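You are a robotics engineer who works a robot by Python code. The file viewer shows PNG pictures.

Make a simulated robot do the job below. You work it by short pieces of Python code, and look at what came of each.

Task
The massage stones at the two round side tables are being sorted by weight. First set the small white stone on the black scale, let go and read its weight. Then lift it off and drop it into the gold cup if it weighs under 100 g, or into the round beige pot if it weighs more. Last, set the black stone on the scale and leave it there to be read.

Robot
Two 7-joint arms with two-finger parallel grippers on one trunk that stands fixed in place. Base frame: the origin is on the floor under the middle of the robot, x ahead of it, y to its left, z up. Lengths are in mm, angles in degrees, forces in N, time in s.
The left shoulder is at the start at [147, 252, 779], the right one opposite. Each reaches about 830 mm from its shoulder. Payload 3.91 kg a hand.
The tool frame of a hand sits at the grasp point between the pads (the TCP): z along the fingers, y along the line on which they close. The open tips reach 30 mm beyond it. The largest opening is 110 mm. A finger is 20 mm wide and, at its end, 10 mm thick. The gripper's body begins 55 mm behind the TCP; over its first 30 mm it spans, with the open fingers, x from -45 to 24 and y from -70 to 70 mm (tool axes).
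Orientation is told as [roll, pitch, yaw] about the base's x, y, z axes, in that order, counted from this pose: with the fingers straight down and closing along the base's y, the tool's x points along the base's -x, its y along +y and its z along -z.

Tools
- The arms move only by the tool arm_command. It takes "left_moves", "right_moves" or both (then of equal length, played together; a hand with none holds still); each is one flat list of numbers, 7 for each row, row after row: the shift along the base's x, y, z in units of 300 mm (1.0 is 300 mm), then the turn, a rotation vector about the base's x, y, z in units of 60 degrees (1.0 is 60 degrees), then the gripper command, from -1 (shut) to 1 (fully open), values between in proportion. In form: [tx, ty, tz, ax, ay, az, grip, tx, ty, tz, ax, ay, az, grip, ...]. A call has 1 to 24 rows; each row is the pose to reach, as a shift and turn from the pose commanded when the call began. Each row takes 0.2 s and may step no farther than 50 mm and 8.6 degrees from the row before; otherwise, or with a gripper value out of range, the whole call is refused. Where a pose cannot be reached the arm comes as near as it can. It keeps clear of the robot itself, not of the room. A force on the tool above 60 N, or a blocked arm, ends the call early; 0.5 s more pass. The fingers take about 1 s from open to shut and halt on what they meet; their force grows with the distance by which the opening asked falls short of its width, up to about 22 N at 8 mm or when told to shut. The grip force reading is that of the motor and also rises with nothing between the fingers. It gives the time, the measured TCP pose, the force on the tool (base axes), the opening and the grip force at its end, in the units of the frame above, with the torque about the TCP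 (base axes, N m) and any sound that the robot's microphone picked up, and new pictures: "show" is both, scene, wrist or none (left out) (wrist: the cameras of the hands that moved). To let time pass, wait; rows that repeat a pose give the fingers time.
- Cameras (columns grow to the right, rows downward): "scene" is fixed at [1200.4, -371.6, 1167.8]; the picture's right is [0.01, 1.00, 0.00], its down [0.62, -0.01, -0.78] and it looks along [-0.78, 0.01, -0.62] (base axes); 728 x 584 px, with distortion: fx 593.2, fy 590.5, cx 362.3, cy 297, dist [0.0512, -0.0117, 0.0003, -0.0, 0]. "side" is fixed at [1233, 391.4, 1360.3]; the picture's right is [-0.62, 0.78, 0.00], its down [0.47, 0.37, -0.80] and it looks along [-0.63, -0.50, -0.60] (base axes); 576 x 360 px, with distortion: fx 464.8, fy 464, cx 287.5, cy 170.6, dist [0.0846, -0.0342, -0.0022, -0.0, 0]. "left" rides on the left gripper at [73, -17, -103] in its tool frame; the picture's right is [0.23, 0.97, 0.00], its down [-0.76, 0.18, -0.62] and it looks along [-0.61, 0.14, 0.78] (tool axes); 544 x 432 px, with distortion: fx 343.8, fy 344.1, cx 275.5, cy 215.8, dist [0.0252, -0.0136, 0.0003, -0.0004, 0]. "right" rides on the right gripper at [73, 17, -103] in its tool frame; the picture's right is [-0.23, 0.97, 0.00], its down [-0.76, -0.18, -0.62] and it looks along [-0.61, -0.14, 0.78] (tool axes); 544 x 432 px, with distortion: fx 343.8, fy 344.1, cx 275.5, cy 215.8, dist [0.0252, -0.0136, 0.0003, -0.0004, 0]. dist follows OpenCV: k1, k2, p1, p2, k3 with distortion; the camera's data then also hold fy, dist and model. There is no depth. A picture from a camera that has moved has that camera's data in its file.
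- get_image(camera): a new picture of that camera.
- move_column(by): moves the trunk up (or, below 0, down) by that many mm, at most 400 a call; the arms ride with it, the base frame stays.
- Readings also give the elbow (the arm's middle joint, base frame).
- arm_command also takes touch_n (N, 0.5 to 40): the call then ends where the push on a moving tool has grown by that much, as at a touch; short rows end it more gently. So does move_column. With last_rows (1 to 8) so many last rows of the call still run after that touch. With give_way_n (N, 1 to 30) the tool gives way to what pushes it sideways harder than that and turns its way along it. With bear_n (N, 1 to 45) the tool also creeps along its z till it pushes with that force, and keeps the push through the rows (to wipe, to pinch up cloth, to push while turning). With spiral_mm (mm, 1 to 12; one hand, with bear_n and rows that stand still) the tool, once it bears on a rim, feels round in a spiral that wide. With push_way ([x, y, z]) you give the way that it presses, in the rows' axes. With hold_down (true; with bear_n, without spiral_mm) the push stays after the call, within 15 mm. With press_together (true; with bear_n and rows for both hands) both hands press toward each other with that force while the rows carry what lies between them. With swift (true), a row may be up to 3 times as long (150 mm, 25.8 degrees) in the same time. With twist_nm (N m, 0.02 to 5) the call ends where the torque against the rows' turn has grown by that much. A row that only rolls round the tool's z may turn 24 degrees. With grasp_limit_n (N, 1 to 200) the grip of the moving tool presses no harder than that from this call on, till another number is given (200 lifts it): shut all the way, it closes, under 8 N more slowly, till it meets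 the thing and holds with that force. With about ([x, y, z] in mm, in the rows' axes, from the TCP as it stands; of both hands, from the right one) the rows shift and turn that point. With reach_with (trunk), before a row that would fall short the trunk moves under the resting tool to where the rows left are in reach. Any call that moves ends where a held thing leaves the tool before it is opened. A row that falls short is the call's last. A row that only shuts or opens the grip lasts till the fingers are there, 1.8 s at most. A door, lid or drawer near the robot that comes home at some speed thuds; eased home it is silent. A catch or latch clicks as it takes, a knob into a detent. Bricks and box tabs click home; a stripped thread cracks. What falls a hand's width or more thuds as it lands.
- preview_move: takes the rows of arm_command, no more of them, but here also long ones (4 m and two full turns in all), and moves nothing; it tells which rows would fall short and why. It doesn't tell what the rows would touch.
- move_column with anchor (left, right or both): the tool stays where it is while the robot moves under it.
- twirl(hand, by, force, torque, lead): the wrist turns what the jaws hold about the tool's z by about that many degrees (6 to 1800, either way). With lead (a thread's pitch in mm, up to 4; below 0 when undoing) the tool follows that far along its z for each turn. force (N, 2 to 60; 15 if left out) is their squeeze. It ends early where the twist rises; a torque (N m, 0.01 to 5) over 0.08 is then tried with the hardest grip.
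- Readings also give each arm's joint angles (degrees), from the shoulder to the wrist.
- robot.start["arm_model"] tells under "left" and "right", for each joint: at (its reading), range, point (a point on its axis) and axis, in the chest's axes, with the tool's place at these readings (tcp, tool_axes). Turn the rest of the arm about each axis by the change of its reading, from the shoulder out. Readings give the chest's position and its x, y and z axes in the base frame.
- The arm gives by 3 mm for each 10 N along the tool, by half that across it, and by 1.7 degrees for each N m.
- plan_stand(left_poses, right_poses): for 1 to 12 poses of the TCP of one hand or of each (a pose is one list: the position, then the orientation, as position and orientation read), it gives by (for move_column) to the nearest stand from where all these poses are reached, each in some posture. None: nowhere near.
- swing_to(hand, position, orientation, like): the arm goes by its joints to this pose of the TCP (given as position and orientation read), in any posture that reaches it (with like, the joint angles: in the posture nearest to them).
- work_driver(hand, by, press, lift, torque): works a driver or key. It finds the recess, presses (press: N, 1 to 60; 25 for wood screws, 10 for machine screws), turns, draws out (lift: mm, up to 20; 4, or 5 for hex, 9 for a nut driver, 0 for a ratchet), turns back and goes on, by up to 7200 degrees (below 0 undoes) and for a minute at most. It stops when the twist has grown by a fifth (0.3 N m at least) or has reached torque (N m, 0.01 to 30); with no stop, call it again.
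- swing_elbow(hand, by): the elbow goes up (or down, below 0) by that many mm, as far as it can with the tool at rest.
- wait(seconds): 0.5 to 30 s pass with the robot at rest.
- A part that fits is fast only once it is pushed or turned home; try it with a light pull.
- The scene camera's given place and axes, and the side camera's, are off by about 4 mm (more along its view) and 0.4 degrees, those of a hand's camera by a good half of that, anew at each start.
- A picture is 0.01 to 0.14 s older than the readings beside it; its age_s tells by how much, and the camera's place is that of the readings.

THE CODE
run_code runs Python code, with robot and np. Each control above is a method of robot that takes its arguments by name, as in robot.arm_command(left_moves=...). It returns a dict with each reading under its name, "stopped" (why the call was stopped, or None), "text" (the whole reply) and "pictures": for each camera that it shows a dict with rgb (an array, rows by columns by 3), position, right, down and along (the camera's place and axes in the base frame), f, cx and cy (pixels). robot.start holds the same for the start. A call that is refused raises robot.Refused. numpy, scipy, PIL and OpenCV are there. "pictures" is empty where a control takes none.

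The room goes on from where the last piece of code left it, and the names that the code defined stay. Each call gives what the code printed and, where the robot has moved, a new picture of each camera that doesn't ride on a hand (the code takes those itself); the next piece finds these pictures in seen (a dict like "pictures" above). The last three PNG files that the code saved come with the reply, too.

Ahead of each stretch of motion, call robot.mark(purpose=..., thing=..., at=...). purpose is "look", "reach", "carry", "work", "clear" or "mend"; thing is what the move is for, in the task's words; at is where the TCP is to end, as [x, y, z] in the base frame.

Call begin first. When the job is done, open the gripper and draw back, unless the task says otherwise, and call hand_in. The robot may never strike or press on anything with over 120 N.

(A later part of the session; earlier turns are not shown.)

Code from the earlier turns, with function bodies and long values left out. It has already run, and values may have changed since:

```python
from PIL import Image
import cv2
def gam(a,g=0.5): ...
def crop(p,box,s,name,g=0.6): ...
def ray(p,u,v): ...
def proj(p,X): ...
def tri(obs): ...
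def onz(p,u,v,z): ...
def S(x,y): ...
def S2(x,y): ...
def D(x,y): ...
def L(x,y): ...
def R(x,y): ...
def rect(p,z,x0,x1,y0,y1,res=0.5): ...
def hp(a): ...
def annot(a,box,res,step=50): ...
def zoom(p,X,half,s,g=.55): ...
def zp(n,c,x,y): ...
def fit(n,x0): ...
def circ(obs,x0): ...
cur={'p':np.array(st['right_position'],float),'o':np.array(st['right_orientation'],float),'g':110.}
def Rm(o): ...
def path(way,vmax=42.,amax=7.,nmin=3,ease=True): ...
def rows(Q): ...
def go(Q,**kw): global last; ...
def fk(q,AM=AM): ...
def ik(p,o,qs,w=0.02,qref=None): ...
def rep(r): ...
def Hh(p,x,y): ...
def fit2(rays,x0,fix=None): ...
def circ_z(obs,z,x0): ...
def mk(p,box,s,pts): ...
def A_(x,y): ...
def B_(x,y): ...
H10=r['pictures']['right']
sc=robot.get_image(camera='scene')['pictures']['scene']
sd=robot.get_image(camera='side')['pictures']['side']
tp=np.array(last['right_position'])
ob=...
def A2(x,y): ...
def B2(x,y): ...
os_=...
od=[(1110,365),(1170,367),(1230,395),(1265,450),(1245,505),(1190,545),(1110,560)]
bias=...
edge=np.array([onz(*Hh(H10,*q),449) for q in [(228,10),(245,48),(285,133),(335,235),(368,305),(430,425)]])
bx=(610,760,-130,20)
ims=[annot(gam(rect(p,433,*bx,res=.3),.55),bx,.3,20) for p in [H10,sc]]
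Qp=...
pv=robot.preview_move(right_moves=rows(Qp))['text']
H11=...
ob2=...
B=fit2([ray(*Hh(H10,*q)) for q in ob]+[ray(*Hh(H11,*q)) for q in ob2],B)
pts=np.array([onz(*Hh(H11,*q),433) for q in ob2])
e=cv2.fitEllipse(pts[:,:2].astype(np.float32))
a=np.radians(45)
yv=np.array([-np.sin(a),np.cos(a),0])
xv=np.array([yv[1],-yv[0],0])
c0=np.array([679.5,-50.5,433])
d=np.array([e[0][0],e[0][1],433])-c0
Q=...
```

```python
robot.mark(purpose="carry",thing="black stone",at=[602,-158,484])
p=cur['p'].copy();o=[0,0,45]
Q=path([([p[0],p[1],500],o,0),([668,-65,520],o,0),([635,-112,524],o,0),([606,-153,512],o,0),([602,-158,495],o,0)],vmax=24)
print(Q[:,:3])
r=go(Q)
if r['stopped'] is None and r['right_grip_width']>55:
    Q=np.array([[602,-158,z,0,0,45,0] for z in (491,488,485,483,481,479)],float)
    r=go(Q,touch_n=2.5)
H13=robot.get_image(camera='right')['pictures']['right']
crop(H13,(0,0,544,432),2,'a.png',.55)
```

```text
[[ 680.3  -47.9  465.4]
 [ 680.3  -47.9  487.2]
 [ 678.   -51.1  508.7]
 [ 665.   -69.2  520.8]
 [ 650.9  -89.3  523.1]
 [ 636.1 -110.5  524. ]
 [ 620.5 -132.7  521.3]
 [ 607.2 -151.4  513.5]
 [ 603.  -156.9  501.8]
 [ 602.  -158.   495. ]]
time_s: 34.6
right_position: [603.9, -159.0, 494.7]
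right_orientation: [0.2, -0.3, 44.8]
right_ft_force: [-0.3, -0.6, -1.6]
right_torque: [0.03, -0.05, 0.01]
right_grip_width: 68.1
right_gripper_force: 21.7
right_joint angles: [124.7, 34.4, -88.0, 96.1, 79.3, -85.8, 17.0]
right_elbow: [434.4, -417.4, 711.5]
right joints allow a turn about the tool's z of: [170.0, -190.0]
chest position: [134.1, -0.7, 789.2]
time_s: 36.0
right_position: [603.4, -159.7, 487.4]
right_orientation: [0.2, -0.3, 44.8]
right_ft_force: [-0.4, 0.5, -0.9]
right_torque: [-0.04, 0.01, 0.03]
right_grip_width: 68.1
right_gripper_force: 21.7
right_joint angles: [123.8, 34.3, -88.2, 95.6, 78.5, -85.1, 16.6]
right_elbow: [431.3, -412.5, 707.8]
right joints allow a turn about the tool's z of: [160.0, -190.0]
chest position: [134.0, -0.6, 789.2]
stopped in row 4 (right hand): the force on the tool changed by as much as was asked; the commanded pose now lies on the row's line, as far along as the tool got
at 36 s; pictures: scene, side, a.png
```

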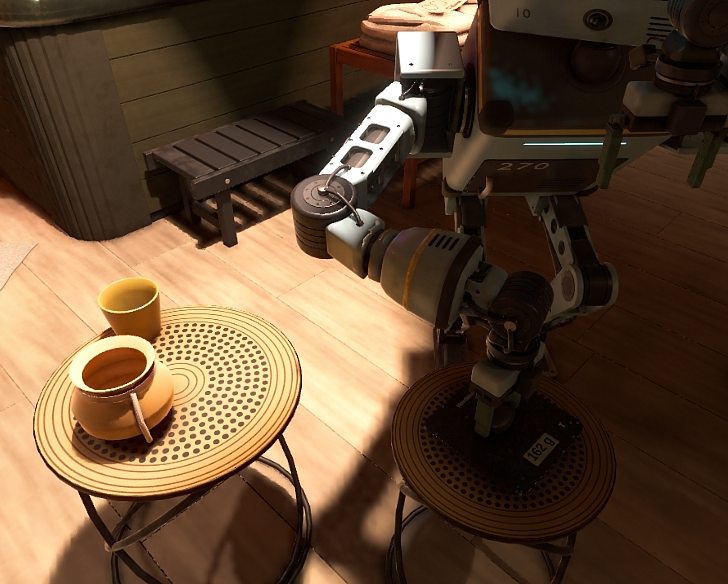

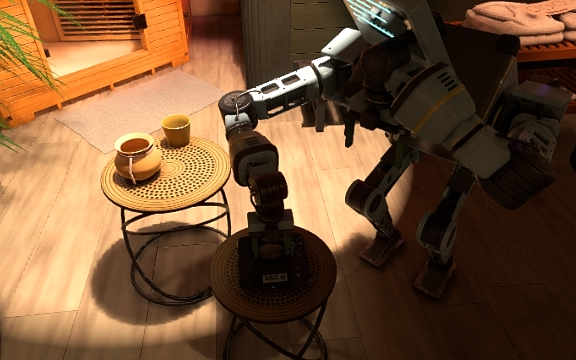

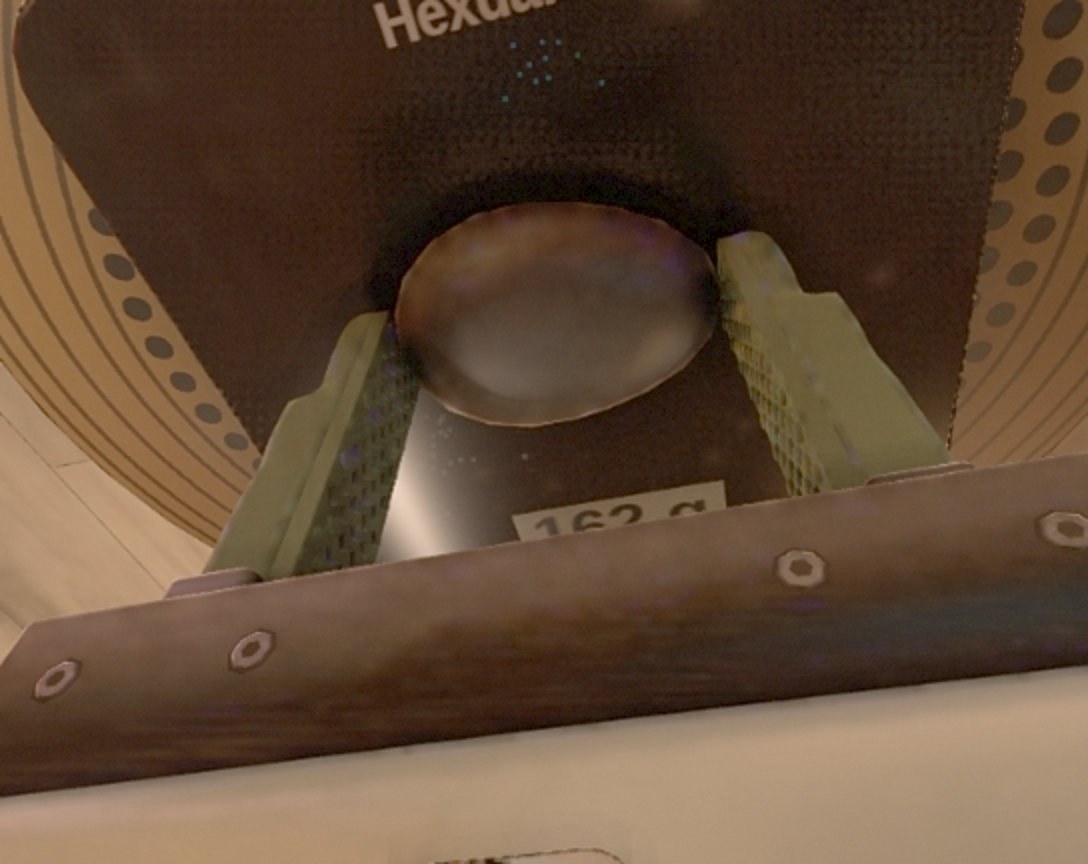

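```python
p=cur['p'].copy();o=cur['o'].copy()
robot.mark(purpose="clear",thing="black stone",at=[545,-270,650])
Q1=np.array([np.r_[p,o,92]])
g=cur['g'];cur['g']=92
Q2=path([(p+[0,0,60],o,105),([545,-270,650],[0,0,35],110)],vmax=36);cur['g']=g
Q=np.vstack([Q1,Q2]);print(Q[:,[0,1,2,6]])
pv=robot.preview_move(right_moves=rows(Q))['text'];print(pv)
if 'every row is in reach' in pv:
    r=go(Q)
    r=robot.wait(seconds=1)
    sc=robot.get_image(camera='scene')['pictures']['scene']
    crop(sc,(380,340,630,560),4,'a.png',0.5)
    crop(sc,(20,260,320,510),3,'b.png',1.0)
    crop(robot.get_image(camera='right')['pictures']['right'],(0,0,544,432),2,'c.png',.6)
```

```text
[[ 603.4 -159.7  487.4   92. ]
 [ 603.4 -159.7  499.4   95. ]
 [ 603.4 -159.7  527.2  101.8]
 [ 603.2 -160.1  554.5  105.5]
 [ 599.1 -167.9  578.7  107.2]
 [ 590.3 -184.5  601.2  108.4]
 [ 577.5 -208.7  621.3  109.3]
 [ 561.4 -239.1  638.2  109.9]
 [ 549.6 -261.2  647.1  110. ]
 [ 545.  -270.   650.   110. ]]
every row is in reach
time_s: 38.8
right_position: [544.3, -268.9, 649.9]
right_orientation: [-0.1, 0.4, 35.5]
right_ft_force: [0.1, -0.4, -0.3]
right_torque: [0.01, 0.0, -0.03]
right_grip_width: 108.2
right_gripper_force: 0.1
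right_joint angles: [136.8, 55.4, -77.9, 113.3, 94.5, -101.1, 22.9]
right_elbow: [362.8, -511.7, 781.8]
right joints allow a turn about the tool's z of: [150.0, -190.0]
chest position: [134.2, -1.1, 788.7]
at 40 s; pictures: scene, side, a.png, b.png, c.png
```

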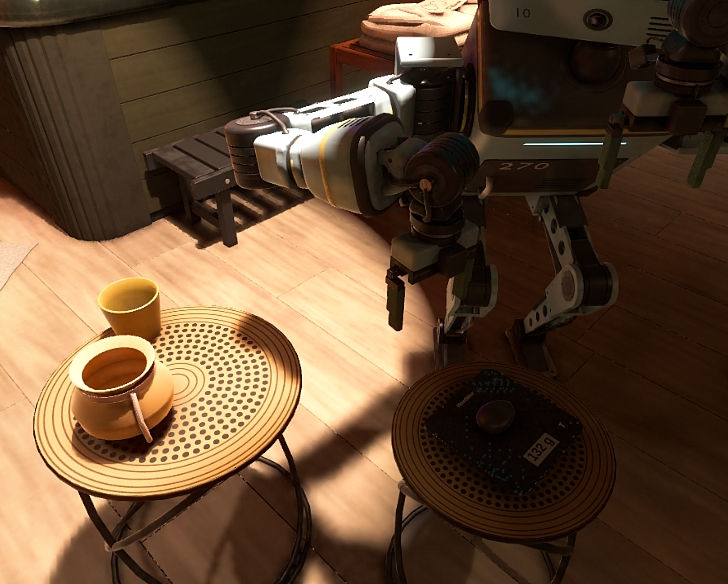

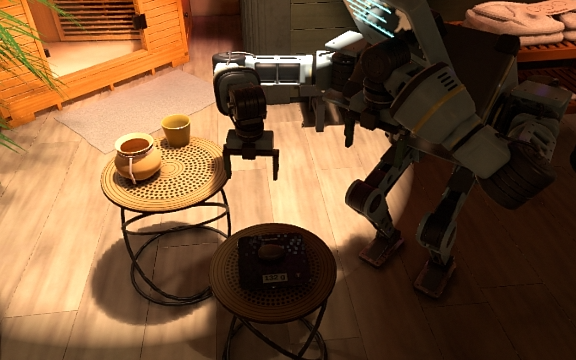

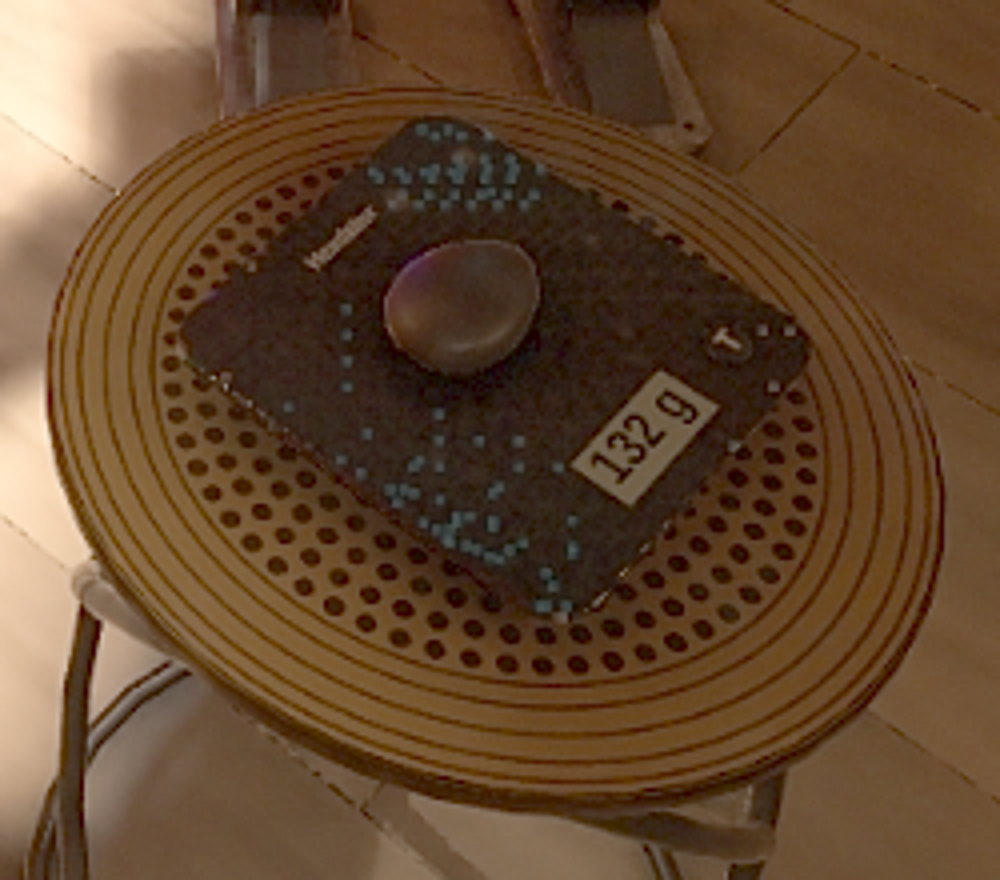

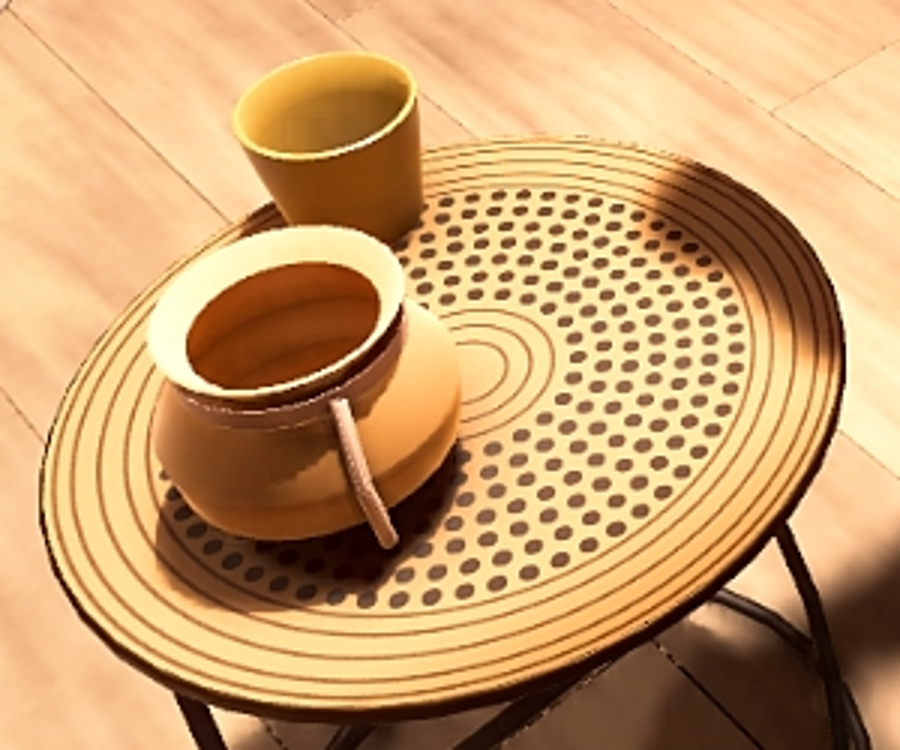

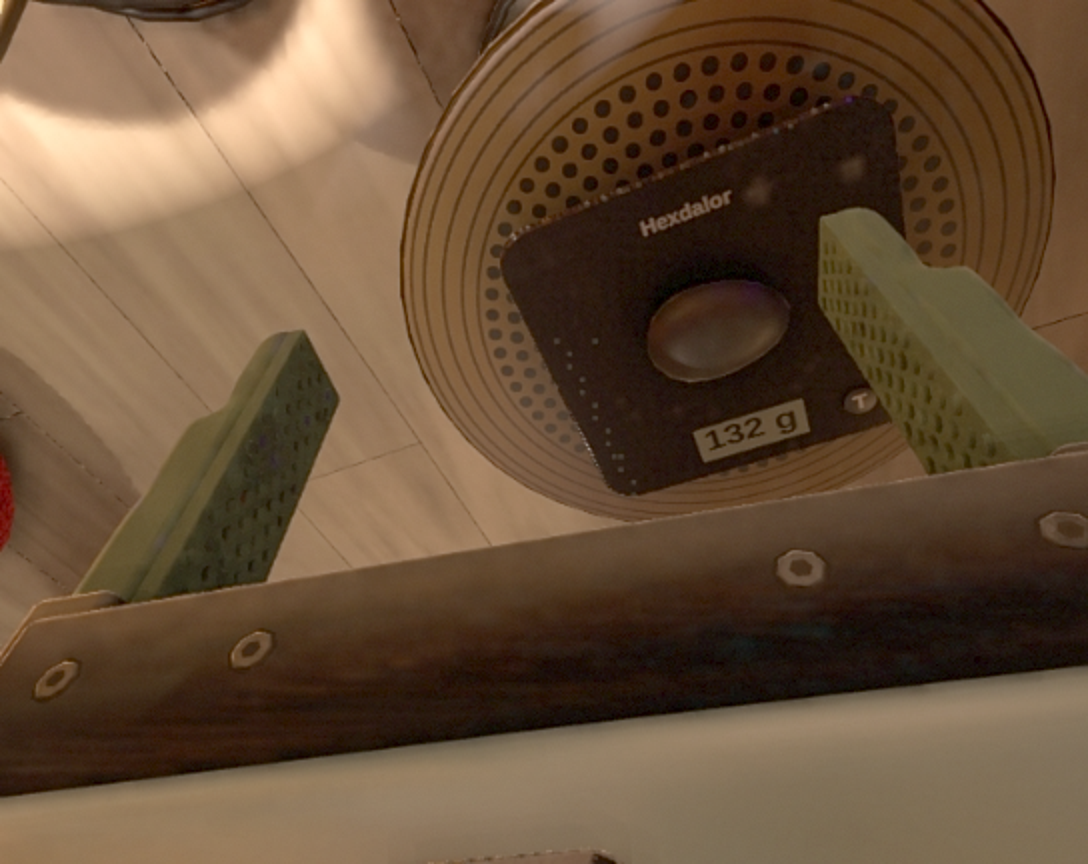

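Request:
hand_in()

```text
Handed in.
```

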